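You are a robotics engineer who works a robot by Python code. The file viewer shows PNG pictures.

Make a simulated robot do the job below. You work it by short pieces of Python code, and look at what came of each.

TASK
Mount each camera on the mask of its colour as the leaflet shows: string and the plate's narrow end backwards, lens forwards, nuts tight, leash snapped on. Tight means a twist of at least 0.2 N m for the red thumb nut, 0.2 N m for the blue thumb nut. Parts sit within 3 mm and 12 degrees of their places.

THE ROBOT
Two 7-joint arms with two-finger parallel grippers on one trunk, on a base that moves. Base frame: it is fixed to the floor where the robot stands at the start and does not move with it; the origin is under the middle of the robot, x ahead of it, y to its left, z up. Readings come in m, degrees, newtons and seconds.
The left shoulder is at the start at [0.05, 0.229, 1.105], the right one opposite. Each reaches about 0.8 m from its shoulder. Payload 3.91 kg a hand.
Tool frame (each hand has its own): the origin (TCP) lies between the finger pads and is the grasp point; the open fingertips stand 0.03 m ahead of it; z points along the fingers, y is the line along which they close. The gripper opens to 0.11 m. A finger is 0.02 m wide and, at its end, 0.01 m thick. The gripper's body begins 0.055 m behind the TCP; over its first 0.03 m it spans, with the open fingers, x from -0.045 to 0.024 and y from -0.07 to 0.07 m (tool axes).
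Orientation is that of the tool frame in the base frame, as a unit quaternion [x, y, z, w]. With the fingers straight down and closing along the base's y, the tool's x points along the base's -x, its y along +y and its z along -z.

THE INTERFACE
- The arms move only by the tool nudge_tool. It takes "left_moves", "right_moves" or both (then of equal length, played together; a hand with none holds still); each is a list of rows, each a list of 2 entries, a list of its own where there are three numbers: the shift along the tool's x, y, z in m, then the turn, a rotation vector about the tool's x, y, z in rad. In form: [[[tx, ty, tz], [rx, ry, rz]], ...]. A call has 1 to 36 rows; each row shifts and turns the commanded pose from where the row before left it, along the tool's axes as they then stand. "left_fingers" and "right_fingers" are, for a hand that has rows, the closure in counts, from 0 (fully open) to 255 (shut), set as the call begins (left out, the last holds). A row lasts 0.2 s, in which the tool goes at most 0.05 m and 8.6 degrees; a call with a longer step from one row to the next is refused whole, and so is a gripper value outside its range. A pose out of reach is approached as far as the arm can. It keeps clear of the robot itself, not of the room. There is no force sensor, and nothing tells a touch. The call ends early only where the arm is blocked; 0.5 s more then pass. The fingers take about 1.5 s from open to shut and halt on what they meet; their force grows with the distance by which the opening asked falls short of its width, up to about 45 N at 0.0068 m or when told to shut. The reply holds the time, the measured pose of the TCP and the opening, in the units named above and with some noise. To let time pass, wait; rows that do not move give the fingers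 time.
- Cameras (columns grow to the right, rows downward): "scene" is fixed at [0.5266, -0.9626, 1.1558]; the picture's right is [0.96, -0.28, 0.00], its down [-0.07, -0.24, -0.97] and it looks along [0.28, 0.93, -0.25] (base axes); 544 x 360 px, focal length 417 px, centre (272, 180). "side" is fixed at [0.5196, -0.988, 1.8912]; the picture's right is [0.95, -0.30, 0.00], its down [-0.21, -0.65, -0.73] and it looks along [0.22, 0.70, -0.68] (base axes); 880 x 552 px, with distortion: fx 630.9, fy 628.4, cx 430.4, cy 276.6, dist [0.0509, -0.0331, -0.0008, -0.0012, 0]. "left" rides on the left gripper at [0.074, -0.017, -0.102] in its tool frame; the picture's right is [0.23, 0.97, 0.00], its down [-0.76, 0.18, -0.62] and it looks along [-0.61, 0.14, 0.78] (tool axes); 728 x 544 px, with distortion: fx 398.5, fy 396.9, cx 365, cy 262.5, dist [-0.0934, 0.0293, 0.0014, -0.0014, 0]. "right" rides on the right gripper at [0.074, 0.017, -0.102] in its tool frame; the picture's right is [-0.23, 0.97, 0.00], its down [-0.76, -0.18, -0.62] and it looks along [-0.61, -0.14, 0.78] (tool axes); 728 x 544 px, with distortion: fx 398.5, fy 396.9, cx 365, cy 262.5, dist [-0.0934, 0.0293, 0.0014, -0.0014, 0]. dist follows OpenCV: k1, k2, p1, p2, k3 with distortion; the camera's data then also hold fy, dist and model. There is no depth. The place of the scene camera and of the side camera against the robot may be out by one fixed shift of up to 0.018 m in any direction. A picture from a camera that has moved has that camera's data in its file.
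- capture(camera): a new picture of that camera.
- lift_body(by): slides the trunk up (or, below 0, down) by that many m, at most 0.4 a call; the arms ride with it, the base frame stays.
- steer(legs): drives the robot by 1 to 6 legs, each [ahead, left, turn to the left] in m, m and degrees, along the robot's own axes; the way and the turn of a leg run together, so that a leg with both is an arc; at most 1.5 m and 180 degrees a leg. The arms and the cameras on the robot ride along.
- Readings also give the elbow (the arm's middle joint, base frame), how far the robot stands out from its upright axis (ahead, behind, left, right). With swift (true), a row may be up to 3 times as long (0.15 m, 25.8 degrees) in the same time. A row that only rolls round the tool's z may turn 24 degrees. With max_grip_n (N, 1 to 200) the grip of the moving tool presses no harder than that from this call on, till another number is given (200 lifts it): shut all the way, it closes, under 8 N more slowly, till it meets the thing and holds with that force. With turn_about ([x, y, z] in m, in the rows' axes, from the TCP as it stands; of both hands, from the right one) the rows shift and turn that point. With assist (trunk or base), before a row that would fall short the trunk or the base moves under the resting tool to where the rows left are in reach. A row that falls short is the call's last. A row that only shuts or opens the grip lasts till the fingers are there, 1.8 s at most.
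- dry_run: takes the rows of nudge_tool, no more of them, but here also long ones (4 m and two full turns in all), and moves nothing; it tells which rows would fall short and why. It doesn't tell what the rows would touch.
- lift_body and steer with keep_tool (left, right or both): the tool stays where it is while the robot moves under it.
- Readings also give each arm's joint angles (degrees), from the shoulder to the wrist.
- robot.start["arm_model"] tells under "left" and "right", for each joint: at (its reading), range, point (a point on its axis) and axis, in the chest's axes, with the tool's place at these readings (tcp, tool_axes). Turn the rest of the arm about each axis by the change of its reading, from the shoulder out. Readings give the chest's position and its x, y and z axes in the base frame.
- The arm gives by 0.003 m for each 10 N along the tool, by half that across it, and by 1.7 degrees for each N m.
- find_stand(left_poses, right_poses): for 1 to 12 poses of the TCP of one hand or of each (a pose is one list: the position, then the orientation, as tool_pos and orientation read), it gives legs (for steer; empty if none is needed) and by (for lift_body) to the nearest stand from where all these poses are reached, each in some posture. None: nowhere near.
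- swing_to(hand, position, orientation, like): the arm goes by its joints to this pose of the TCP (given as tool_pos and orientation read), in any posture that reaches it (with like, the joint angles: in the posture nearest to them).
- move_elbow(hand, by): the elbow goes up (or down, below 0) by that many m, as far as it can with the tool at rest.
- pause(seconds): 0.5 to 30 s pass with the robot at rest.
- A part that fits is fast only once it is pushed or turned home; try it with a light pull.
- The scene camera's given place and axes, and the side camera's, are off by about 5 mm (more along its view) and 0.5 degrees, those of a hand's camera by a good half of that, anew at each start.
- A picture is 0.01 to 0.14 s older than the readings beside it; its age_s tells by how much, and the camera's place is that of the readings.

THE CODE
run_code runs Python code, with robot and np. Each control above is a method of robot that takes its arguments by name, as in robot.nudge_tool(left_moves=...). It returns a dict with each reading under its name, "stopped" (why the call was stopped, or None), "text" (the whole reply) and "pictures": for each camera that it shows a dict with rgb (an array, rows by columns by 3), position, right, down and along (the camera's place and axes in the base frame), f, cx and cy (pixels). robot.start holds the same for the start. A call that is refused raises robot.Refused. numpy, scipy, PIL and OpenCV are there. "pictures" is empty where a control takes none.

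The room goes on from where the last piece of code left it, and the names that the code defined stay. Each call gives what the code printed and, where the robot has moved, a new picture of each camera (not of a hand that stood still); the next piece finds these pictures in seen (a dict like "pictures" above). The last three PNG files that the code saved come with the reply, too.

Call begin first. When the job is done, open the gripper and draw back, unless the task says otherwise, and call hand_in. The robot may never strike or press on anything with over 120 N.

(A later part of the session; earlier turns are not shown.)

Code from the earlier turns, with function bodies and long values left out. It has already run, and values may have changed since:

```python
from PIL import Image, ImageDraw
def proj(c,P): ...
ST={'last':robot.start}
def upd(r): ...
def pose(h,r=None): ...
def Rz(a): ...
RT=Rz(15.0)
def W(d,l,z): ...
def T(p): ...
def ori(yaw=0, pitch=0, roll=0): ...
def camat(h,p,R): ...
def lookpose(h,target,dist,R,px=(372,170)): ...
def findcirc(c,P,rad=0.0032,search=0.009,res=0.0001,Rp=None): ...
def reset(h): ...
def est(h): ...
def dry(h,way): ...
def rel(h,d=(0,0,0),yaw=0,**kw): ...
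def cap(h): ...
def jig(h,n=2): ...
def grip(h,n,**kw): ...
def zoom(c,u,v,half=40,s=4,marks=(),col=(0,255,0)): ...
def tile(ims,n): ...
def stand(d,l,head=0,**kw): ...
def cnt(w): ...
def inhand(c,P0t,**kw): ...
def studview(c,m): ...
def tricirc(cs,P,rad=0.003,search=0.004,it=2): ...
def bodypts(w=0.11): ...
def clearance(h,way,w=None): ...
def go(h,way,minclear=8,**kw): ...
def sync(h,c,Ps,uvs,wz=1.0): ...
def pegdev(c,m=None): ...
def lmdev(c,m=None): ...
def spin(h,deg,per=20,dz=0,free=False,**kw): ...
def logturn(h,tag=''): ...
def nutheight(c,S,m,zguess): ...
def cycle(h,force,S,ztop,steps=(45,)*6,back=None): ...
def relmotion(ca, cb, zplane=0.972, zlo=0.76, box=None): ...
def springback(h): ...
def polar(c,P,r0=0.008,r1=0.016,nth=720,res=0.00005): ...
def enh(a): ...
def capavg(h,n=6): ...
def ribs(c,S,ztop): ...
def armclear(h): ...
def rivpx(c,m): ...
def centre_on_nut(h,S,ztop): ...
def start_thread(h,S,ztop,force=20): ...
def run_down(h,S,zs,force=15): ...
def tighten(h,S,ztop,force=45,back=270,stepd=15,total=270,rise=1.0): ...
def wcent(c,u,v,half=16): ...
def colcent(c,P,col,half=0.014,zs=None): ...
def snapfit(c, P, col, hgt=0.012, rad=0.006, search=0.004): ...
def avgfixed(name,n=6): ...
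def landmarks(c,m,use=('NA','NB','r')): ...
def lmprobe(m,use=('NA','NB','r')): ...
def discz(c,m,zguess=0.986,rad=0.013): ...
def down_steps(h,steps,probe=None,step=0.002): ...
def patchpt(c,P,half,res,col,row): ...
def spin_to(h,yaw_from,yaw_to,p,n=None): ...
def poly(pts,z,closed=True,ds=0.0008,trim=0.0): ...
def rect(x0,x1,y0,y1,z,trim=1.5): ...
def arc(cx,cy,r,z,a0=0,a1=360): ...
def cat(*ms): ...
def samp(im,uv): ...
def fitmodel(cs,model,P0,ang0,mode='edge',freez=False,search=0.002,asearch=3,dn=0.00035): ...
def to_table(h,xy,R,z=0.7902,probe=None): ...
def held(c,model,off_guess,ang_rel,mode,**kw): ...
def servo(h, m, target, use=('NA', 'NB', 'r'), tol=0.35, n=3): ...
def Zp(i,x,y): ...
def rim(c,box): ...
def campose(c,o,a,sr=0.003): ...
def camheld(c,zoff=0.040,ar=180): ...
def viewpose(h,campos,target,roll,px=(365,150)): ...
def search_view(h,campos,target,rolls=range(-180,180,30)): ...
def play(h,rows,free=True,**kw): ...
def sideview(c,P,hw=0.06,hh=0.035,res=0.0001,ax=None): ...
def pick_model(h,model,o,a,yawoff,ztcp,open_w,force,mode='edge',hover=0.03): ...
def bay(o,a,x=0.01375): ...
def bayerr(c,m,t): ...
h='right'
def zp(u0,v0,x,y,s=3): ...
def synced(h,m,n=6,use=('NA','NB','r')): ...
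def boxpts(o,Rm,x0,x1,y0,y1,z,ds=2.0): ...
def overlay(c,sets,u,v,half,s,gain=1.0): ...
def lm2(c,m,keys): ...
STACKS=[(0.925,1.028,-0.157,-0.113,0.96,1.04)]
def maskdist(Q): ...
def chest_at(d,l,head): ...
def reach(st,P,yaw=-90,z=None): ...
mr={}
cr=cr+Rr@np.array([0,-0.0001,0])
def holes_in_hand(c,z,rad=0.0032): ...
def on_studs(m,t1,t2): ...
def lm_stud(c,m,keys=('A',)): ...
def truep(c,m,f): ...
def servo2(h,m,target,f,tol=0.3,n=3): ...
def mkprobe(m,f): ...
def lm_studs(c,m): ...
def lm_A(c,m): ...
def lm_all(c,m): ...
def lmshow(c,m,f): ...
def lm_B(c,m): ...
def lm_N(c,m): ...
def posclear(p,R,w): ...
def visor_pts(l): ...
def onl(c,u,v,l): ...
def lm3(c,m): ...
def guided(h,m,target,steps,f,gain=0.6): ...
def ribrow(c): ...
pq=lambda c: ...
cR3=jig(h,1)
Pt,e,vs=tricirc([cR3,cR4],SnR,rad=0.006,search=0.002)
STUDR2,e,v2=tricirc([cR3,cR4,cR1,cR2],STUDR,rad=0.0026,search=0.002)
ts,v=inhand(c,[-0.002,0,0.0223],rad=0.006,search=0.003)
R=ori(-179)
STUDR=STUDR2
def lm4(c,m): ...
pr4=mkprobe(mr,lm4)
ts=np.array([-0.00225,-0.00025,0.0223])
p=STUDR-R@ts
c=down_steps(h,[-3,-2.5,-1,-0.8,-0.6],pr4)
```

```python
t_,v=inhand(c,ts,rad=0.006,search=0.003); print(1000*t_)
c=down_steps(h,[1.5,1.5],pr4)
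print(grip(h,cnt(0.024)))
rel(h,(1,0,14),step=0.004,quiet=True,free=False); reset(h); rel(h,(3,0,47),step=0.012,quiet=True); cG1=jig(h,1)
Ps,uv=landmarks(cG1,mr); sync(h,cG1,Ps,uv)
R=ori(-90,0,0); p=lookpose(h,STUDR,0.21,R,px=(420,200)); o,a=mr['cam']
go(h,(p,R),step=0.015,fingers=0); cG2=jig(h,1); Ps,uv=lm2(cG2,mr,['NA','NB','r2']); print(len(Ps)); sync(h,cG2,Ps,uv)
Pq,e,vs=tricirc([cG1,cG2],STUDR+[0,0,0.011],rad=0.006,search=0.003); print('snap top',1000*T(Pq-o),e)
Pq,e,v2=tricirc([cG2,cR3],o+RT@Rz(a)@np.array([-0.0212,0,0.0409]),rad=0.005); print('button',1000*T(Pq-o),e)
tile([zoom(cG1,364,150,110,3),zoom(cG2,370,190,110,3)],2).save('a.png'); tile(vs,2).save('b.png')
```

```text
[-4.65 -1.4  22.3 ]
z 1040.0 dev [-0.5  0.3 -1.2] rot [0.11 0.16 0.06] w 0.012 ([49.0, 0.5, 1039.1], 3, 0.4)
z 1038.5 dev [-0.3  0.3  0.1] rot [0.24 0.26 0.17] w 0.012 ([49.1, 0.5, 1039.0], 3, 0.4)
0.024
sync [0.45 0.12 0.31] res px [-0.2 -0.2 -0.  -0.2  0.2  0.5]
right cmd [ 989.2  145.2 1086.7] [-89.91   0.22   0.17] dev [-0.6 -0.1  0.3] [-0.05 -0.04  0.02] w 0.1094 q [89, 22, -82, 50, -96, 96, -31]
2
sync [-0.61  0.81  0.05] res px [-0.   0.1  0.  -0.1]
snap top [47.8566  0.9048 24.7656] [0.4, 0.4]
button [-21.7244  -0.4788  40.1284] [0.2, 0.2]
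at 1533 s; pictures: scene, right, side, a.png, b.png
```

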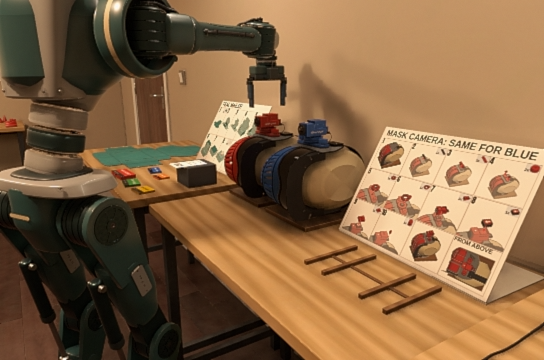

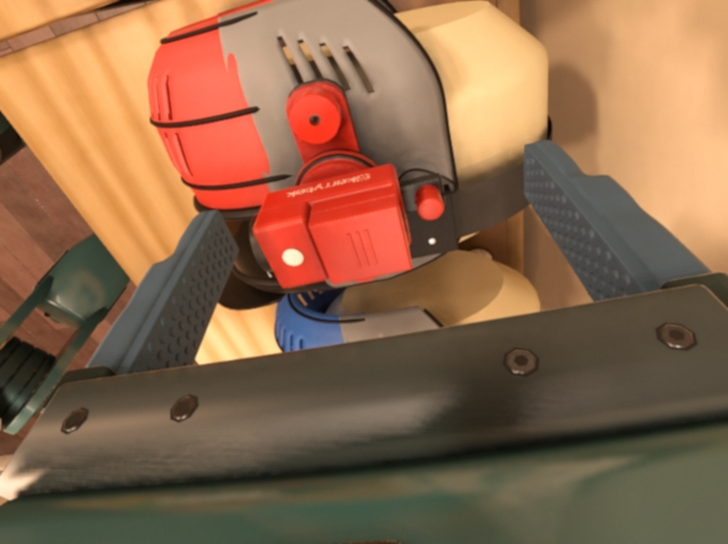

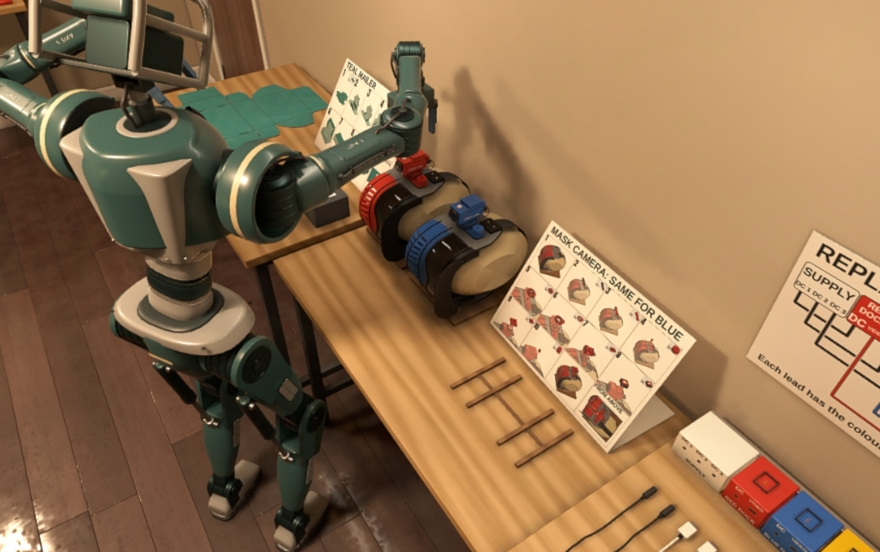

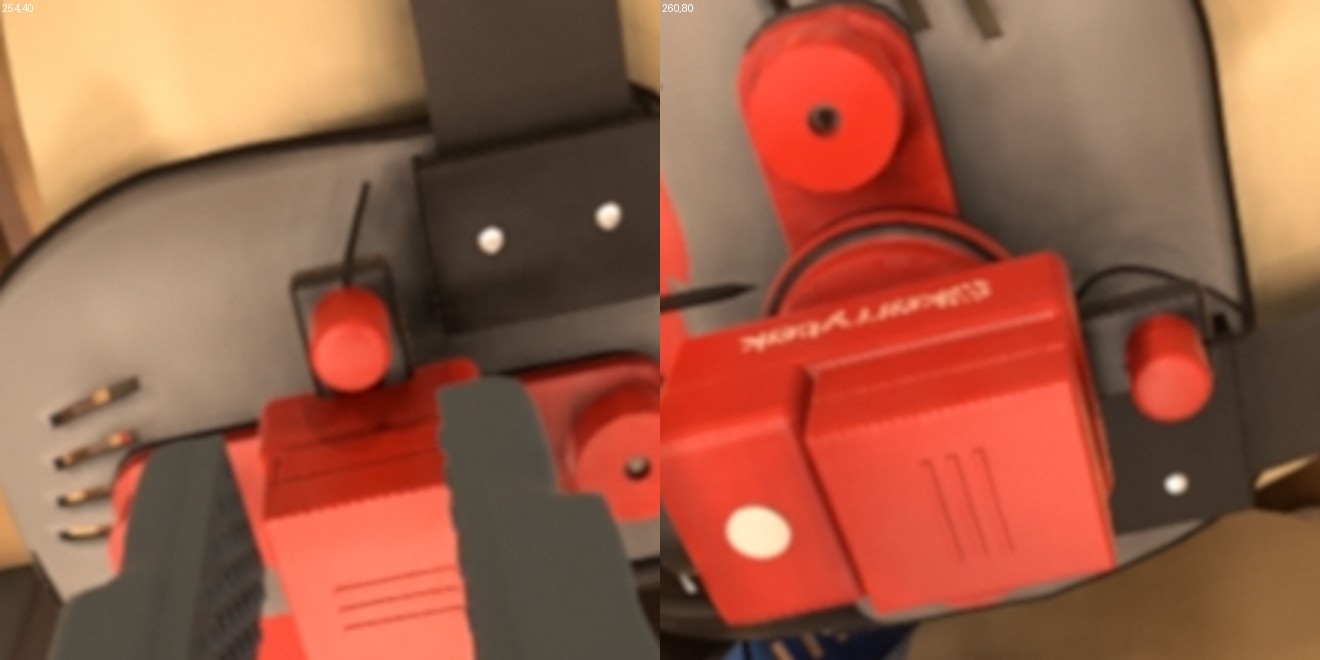

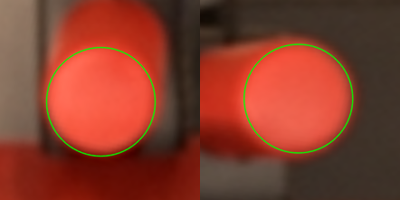

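```python
STACKS[1]=(0.922,1.025,0.088,0.132,0.96,1.04)
tg=W(0.985,0.1105,1.0)
for yaw,pit in[(-45,45),(-60,40),(-75,35),(-270,40),(-280,45),(-20,48)]:
    R=ori(yaw,pit); p=lookpose(h,tg,0.22,R,px=(372,120)); c_=camat(h,p,R)
    pre=[(W(0.93,0.08,1.16),ori(-90 if yaw>-180 else -180))]+([] if yaw>-180 else [(W(0.93,0.05,1.16),ori(-260))])
    way=pre+[(p+[0,0,0.05],R),(p,R)]
    print(yaw,pit,T(p).round(3),T(c_['position']).round(3),clearance(h,way),dry(h,way)[:110])
```

```text
-45 45 [0.928 0.158 1.078] [0.855 0.258 1.098] (93, 23) every row is in reach
-60 40 [0.946 0.165 1.084] [0.902 0.279 1.115] (100, 23) every row is in reach
-75 35 [0.964 0.166 1.09 ] [0.951 0.284 1.131] (108, 23) every row is in reach
-270 40 [0.991 0.044 1.084] [ 0.973 -0.077  1.115] (43, 21) every row is in reach
-280 45 [0.978 0.037 1.078] [ 0.939 -0.081  1.098] (24, 21) every row is in reach
-20 48 [0.91  0.131 1.074] [0.8   0.191 1.088] (87, 22) every row is in reach
at 1533 s; pictures: scene, side
```

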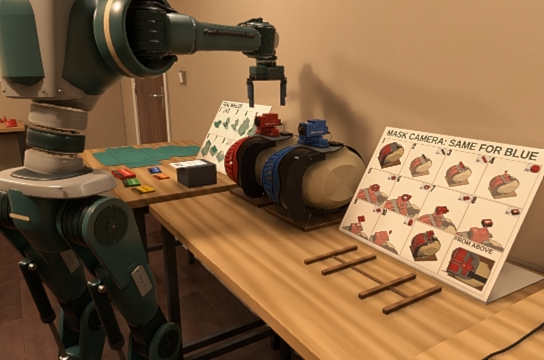

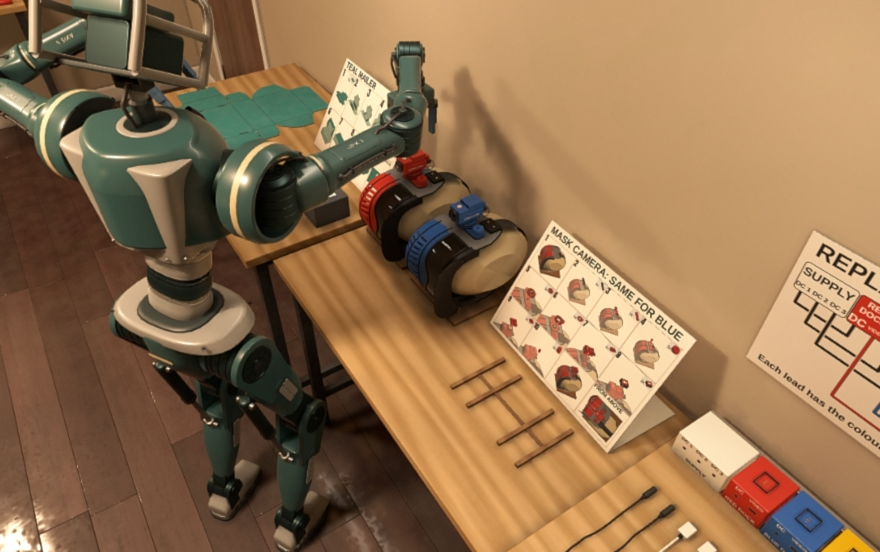

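```python
R=ori(-66,42); p=lookpose(h,tg,0.23,R,px=(372,120))
way=[(W(0.95,0.13,1.15),ori(-80,15)),(p+[0,0,0.04],R),(p,R)]; print(clearance(h,way))
go(h,way,step=0.022); print(armclear(h)); jig(h,1); cG3=capavg(h,5); cG3['rgb']=cG3['rgb'].clip(0,255).astype(np.uint8)
sideview(cG3,W(0.973,0.1105,1.005),0.07,0.045,0.0001).save('a.png')
```

```text
(110, 25)
right cmd [ 947.3  179.3 1087.2] [-66.32  41.76   0.13] dev [-0.4 -0.4  0.2] [ 0.1   0.   -0.09] w 0.1094 q [93, -6, -112, 28, -101, 109, -54]
(array([0.747, 0.036, 1.258]), 166)
at 1536 s; pictures: scene, right, side, a.png
```

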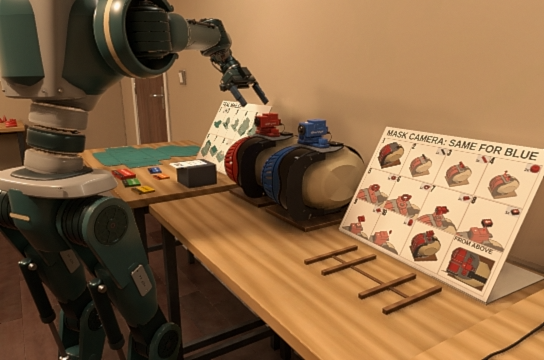

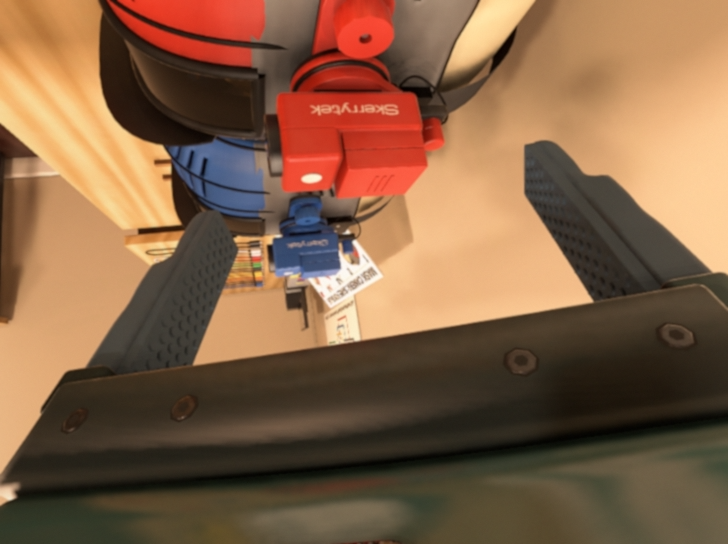

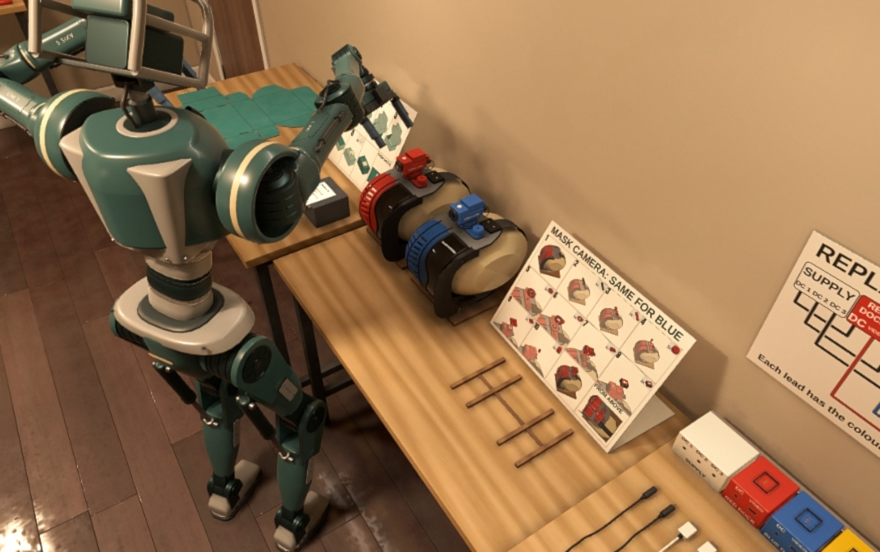

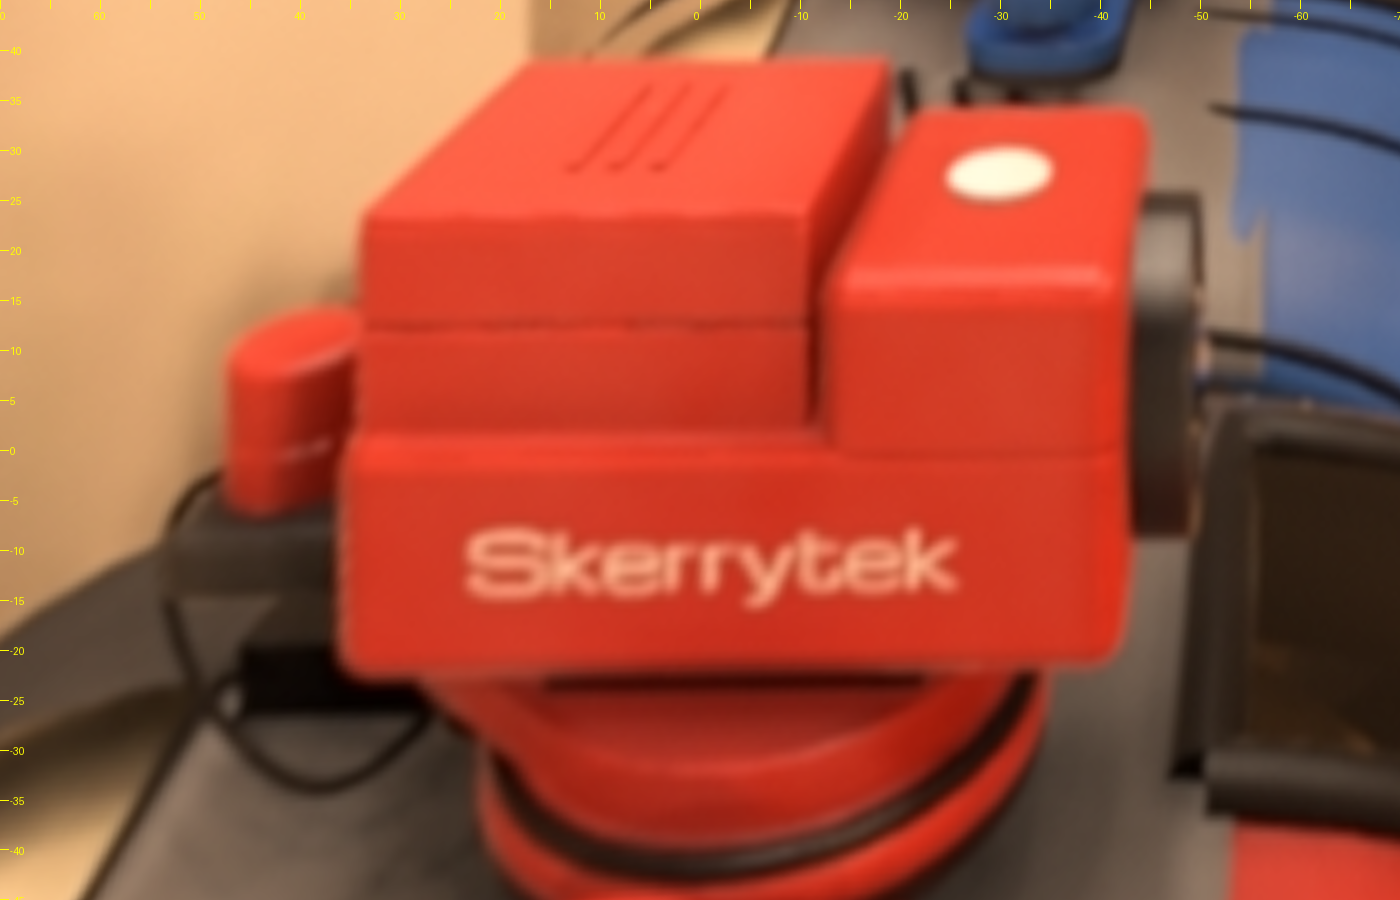

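```python
go(h,[(p+[0,0,0.05],R),(W(0.92,0.10,1.17),ori(-70,10)),(W(0.93,-0.01,1.20),ori(0))],step=0.025); cO=jig(h,1)
Image.fromarray(cO['rgb']).rotate(180).resize((1092,816),Image.LANCZOS).save('a.png')
go(h,[(W(0.80,-0.05,1.22),ori(-40)),(W(0.76,-0.10,1.22),ori(-60))],step=0.03)
stand(0.22,-0.005,25); upd(robot.pause(seconds=2))
n1=robot.capture(camera='side')['pictures']['side']['rgb']; n0=robot.start['pictures']['side']['rgb']
tile([Image.fromarray(n0),Image.fromarray(n1)],2).save('b.png')
m1=robot.capture(camera='scene')['pictures']['scene']['rgb']; m0=robot.start['pictures']['scene']['rgb']
tile([Image.fromarray(m0).resize((952,630)),Image.fromarray(m1).resize((952,630))],2).save('c.png')
r=ST['last']; print(r['left_width'],r['right_width'],T(pose('left')[0]),T(pose('right')[0]))
```

```text
right cmd [ 932.4  -10.4 1199.5] [ 0.26 -0.1   0.01] dev [ 0.7 -0.1 -0.2] [0.   0.01 0.03] w 0.1094 q [112, 53, -95, 87, -77, 102, -113]
right cmd [ 760.7  -99.9 1219.1] [-59.85   0.08   0.03] dev [ 0.3  0.  -0.5] [-0.01 -0.02  0.04] w 0.1094 q [127, 75, -94, 128, -62, 109, -31]
chest [ 0.2182 -0.0073  1.2461] head 24.7 hands [0.4177 0.355  1.2198] [ 0.6124 -0.1519  1.2191]
0.1099 0.1094 [0.4177 0.355  1.2198] [ 0.6124 -0.1519  1.2191]
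at 1548 s; pictures: scene, right, left, side, a.png, b.png, c.png
```

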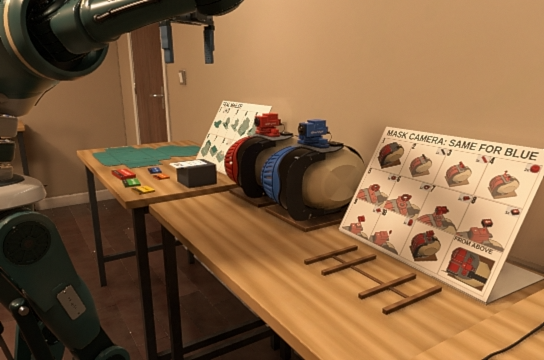

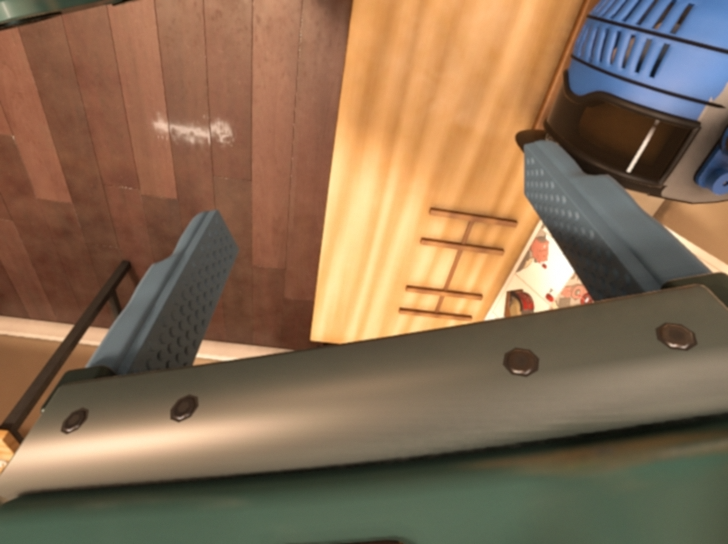

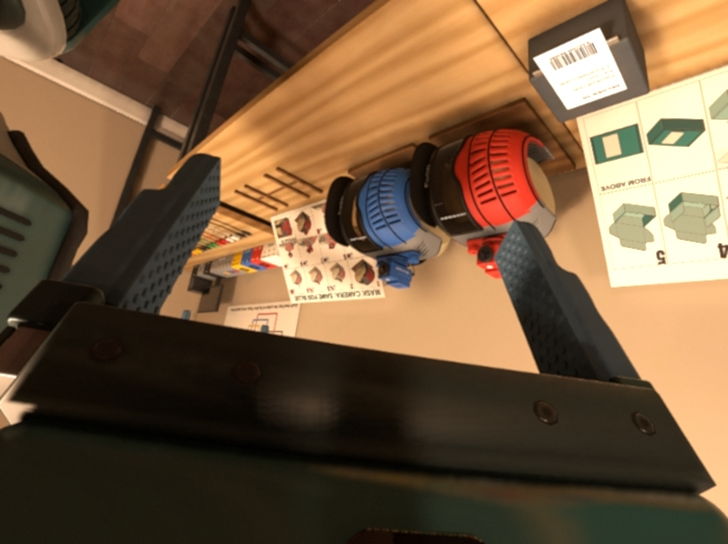

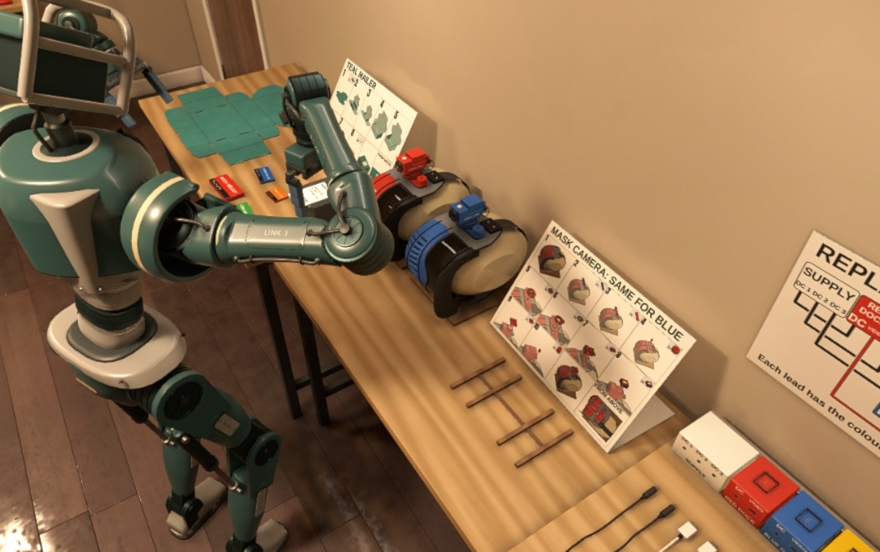

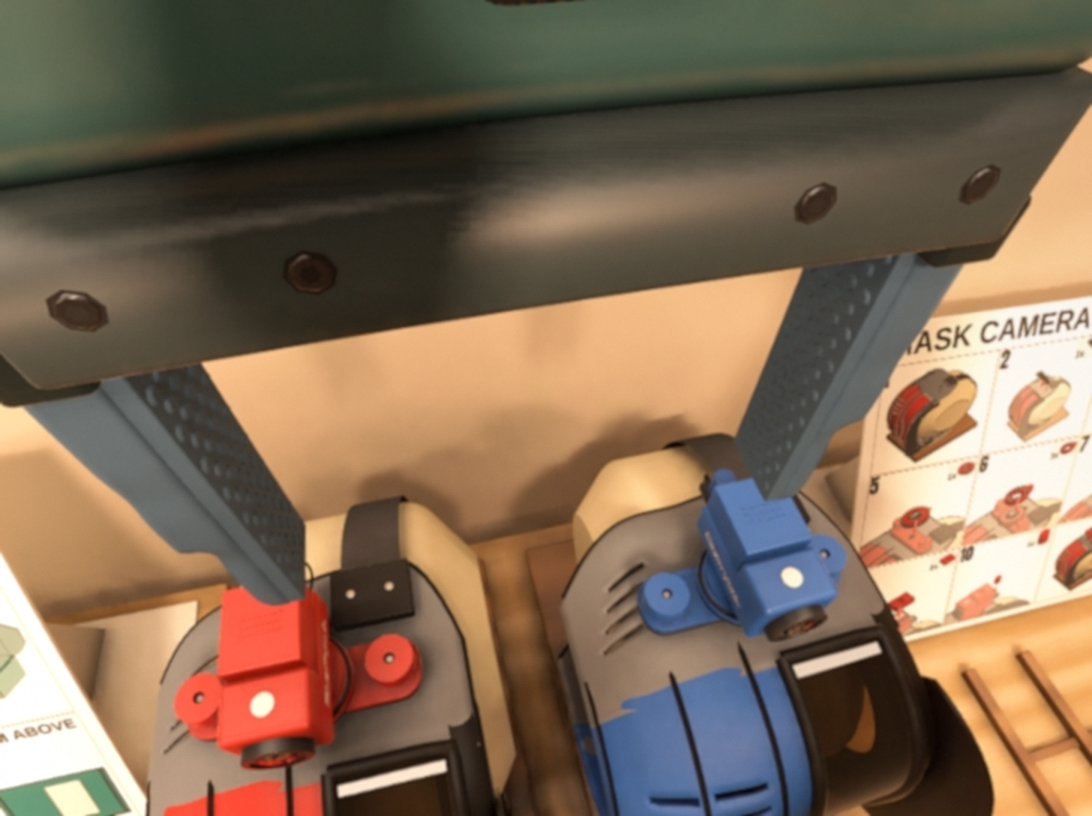

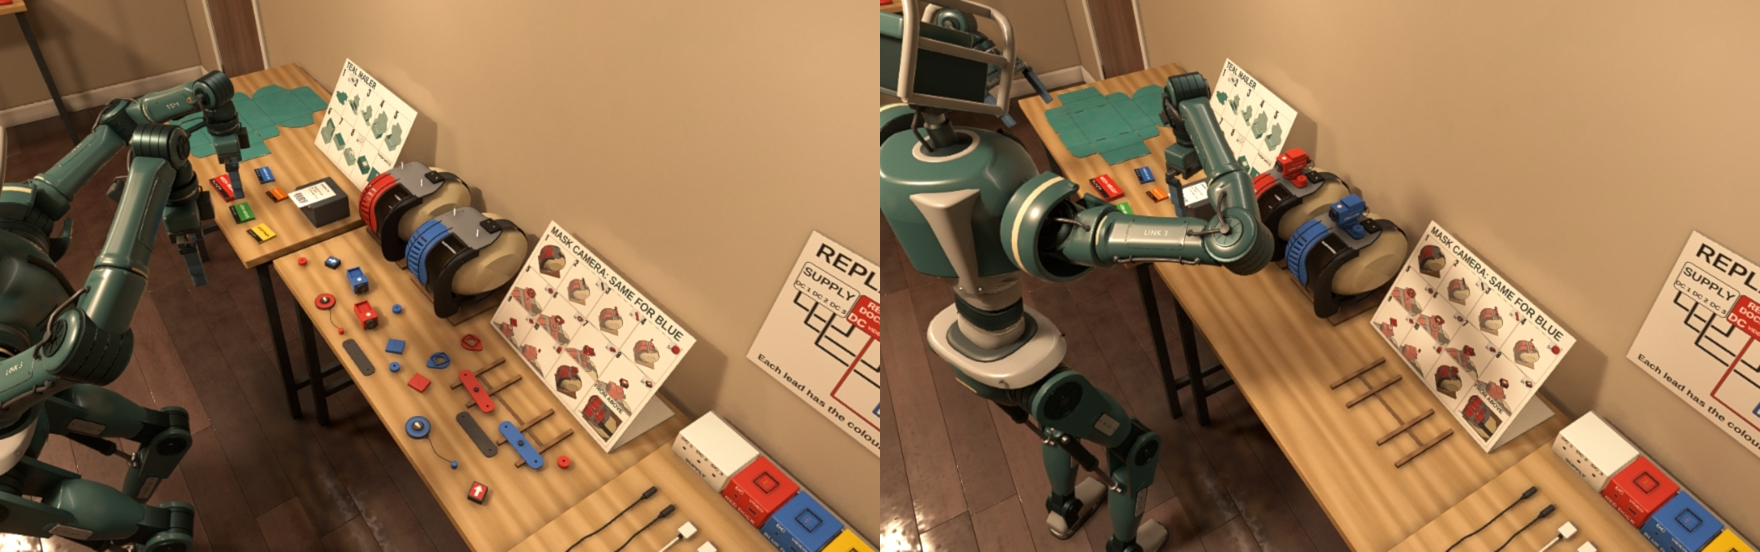

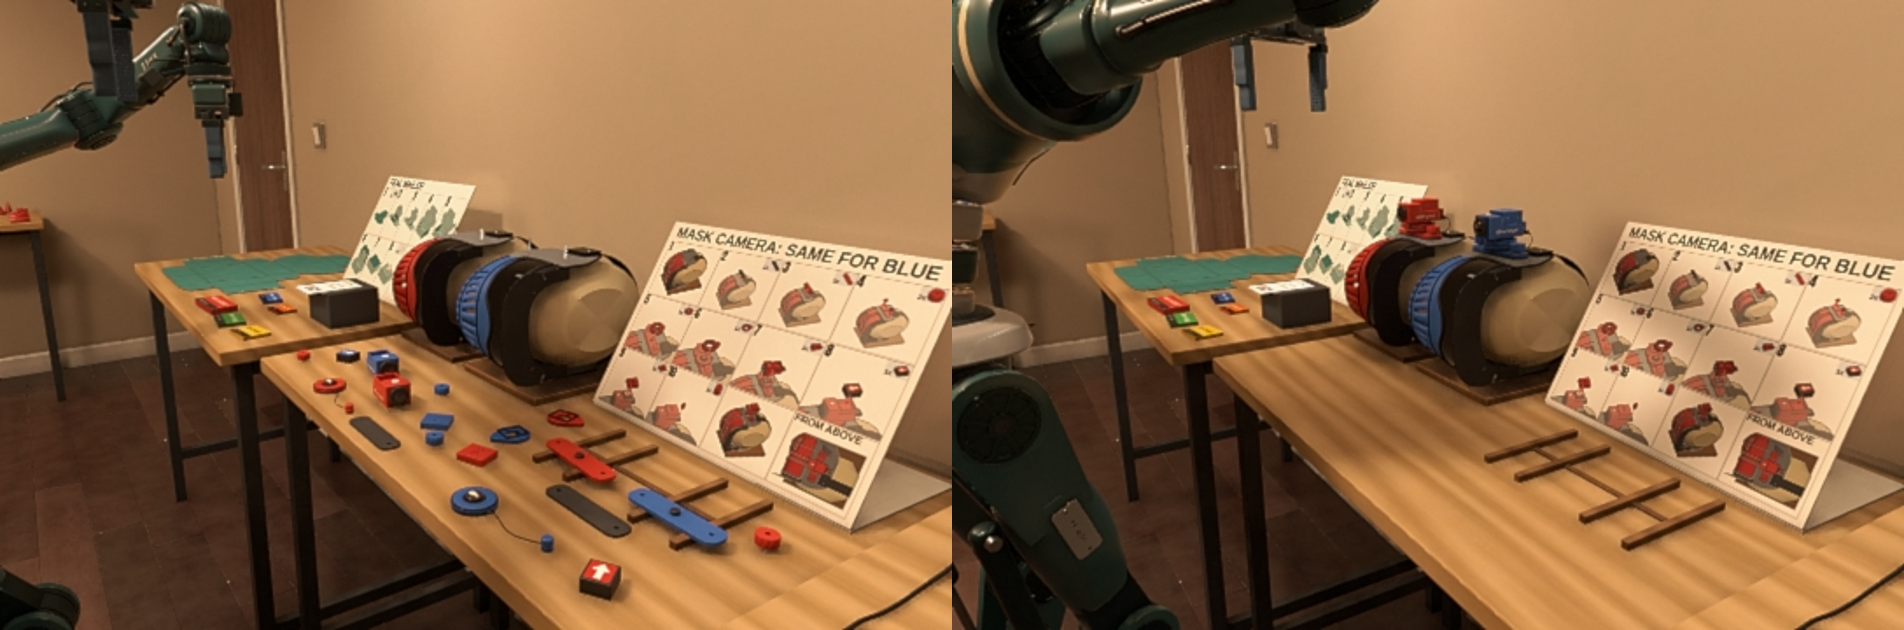

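Request:
hand_in()

```text
Handed in.
```

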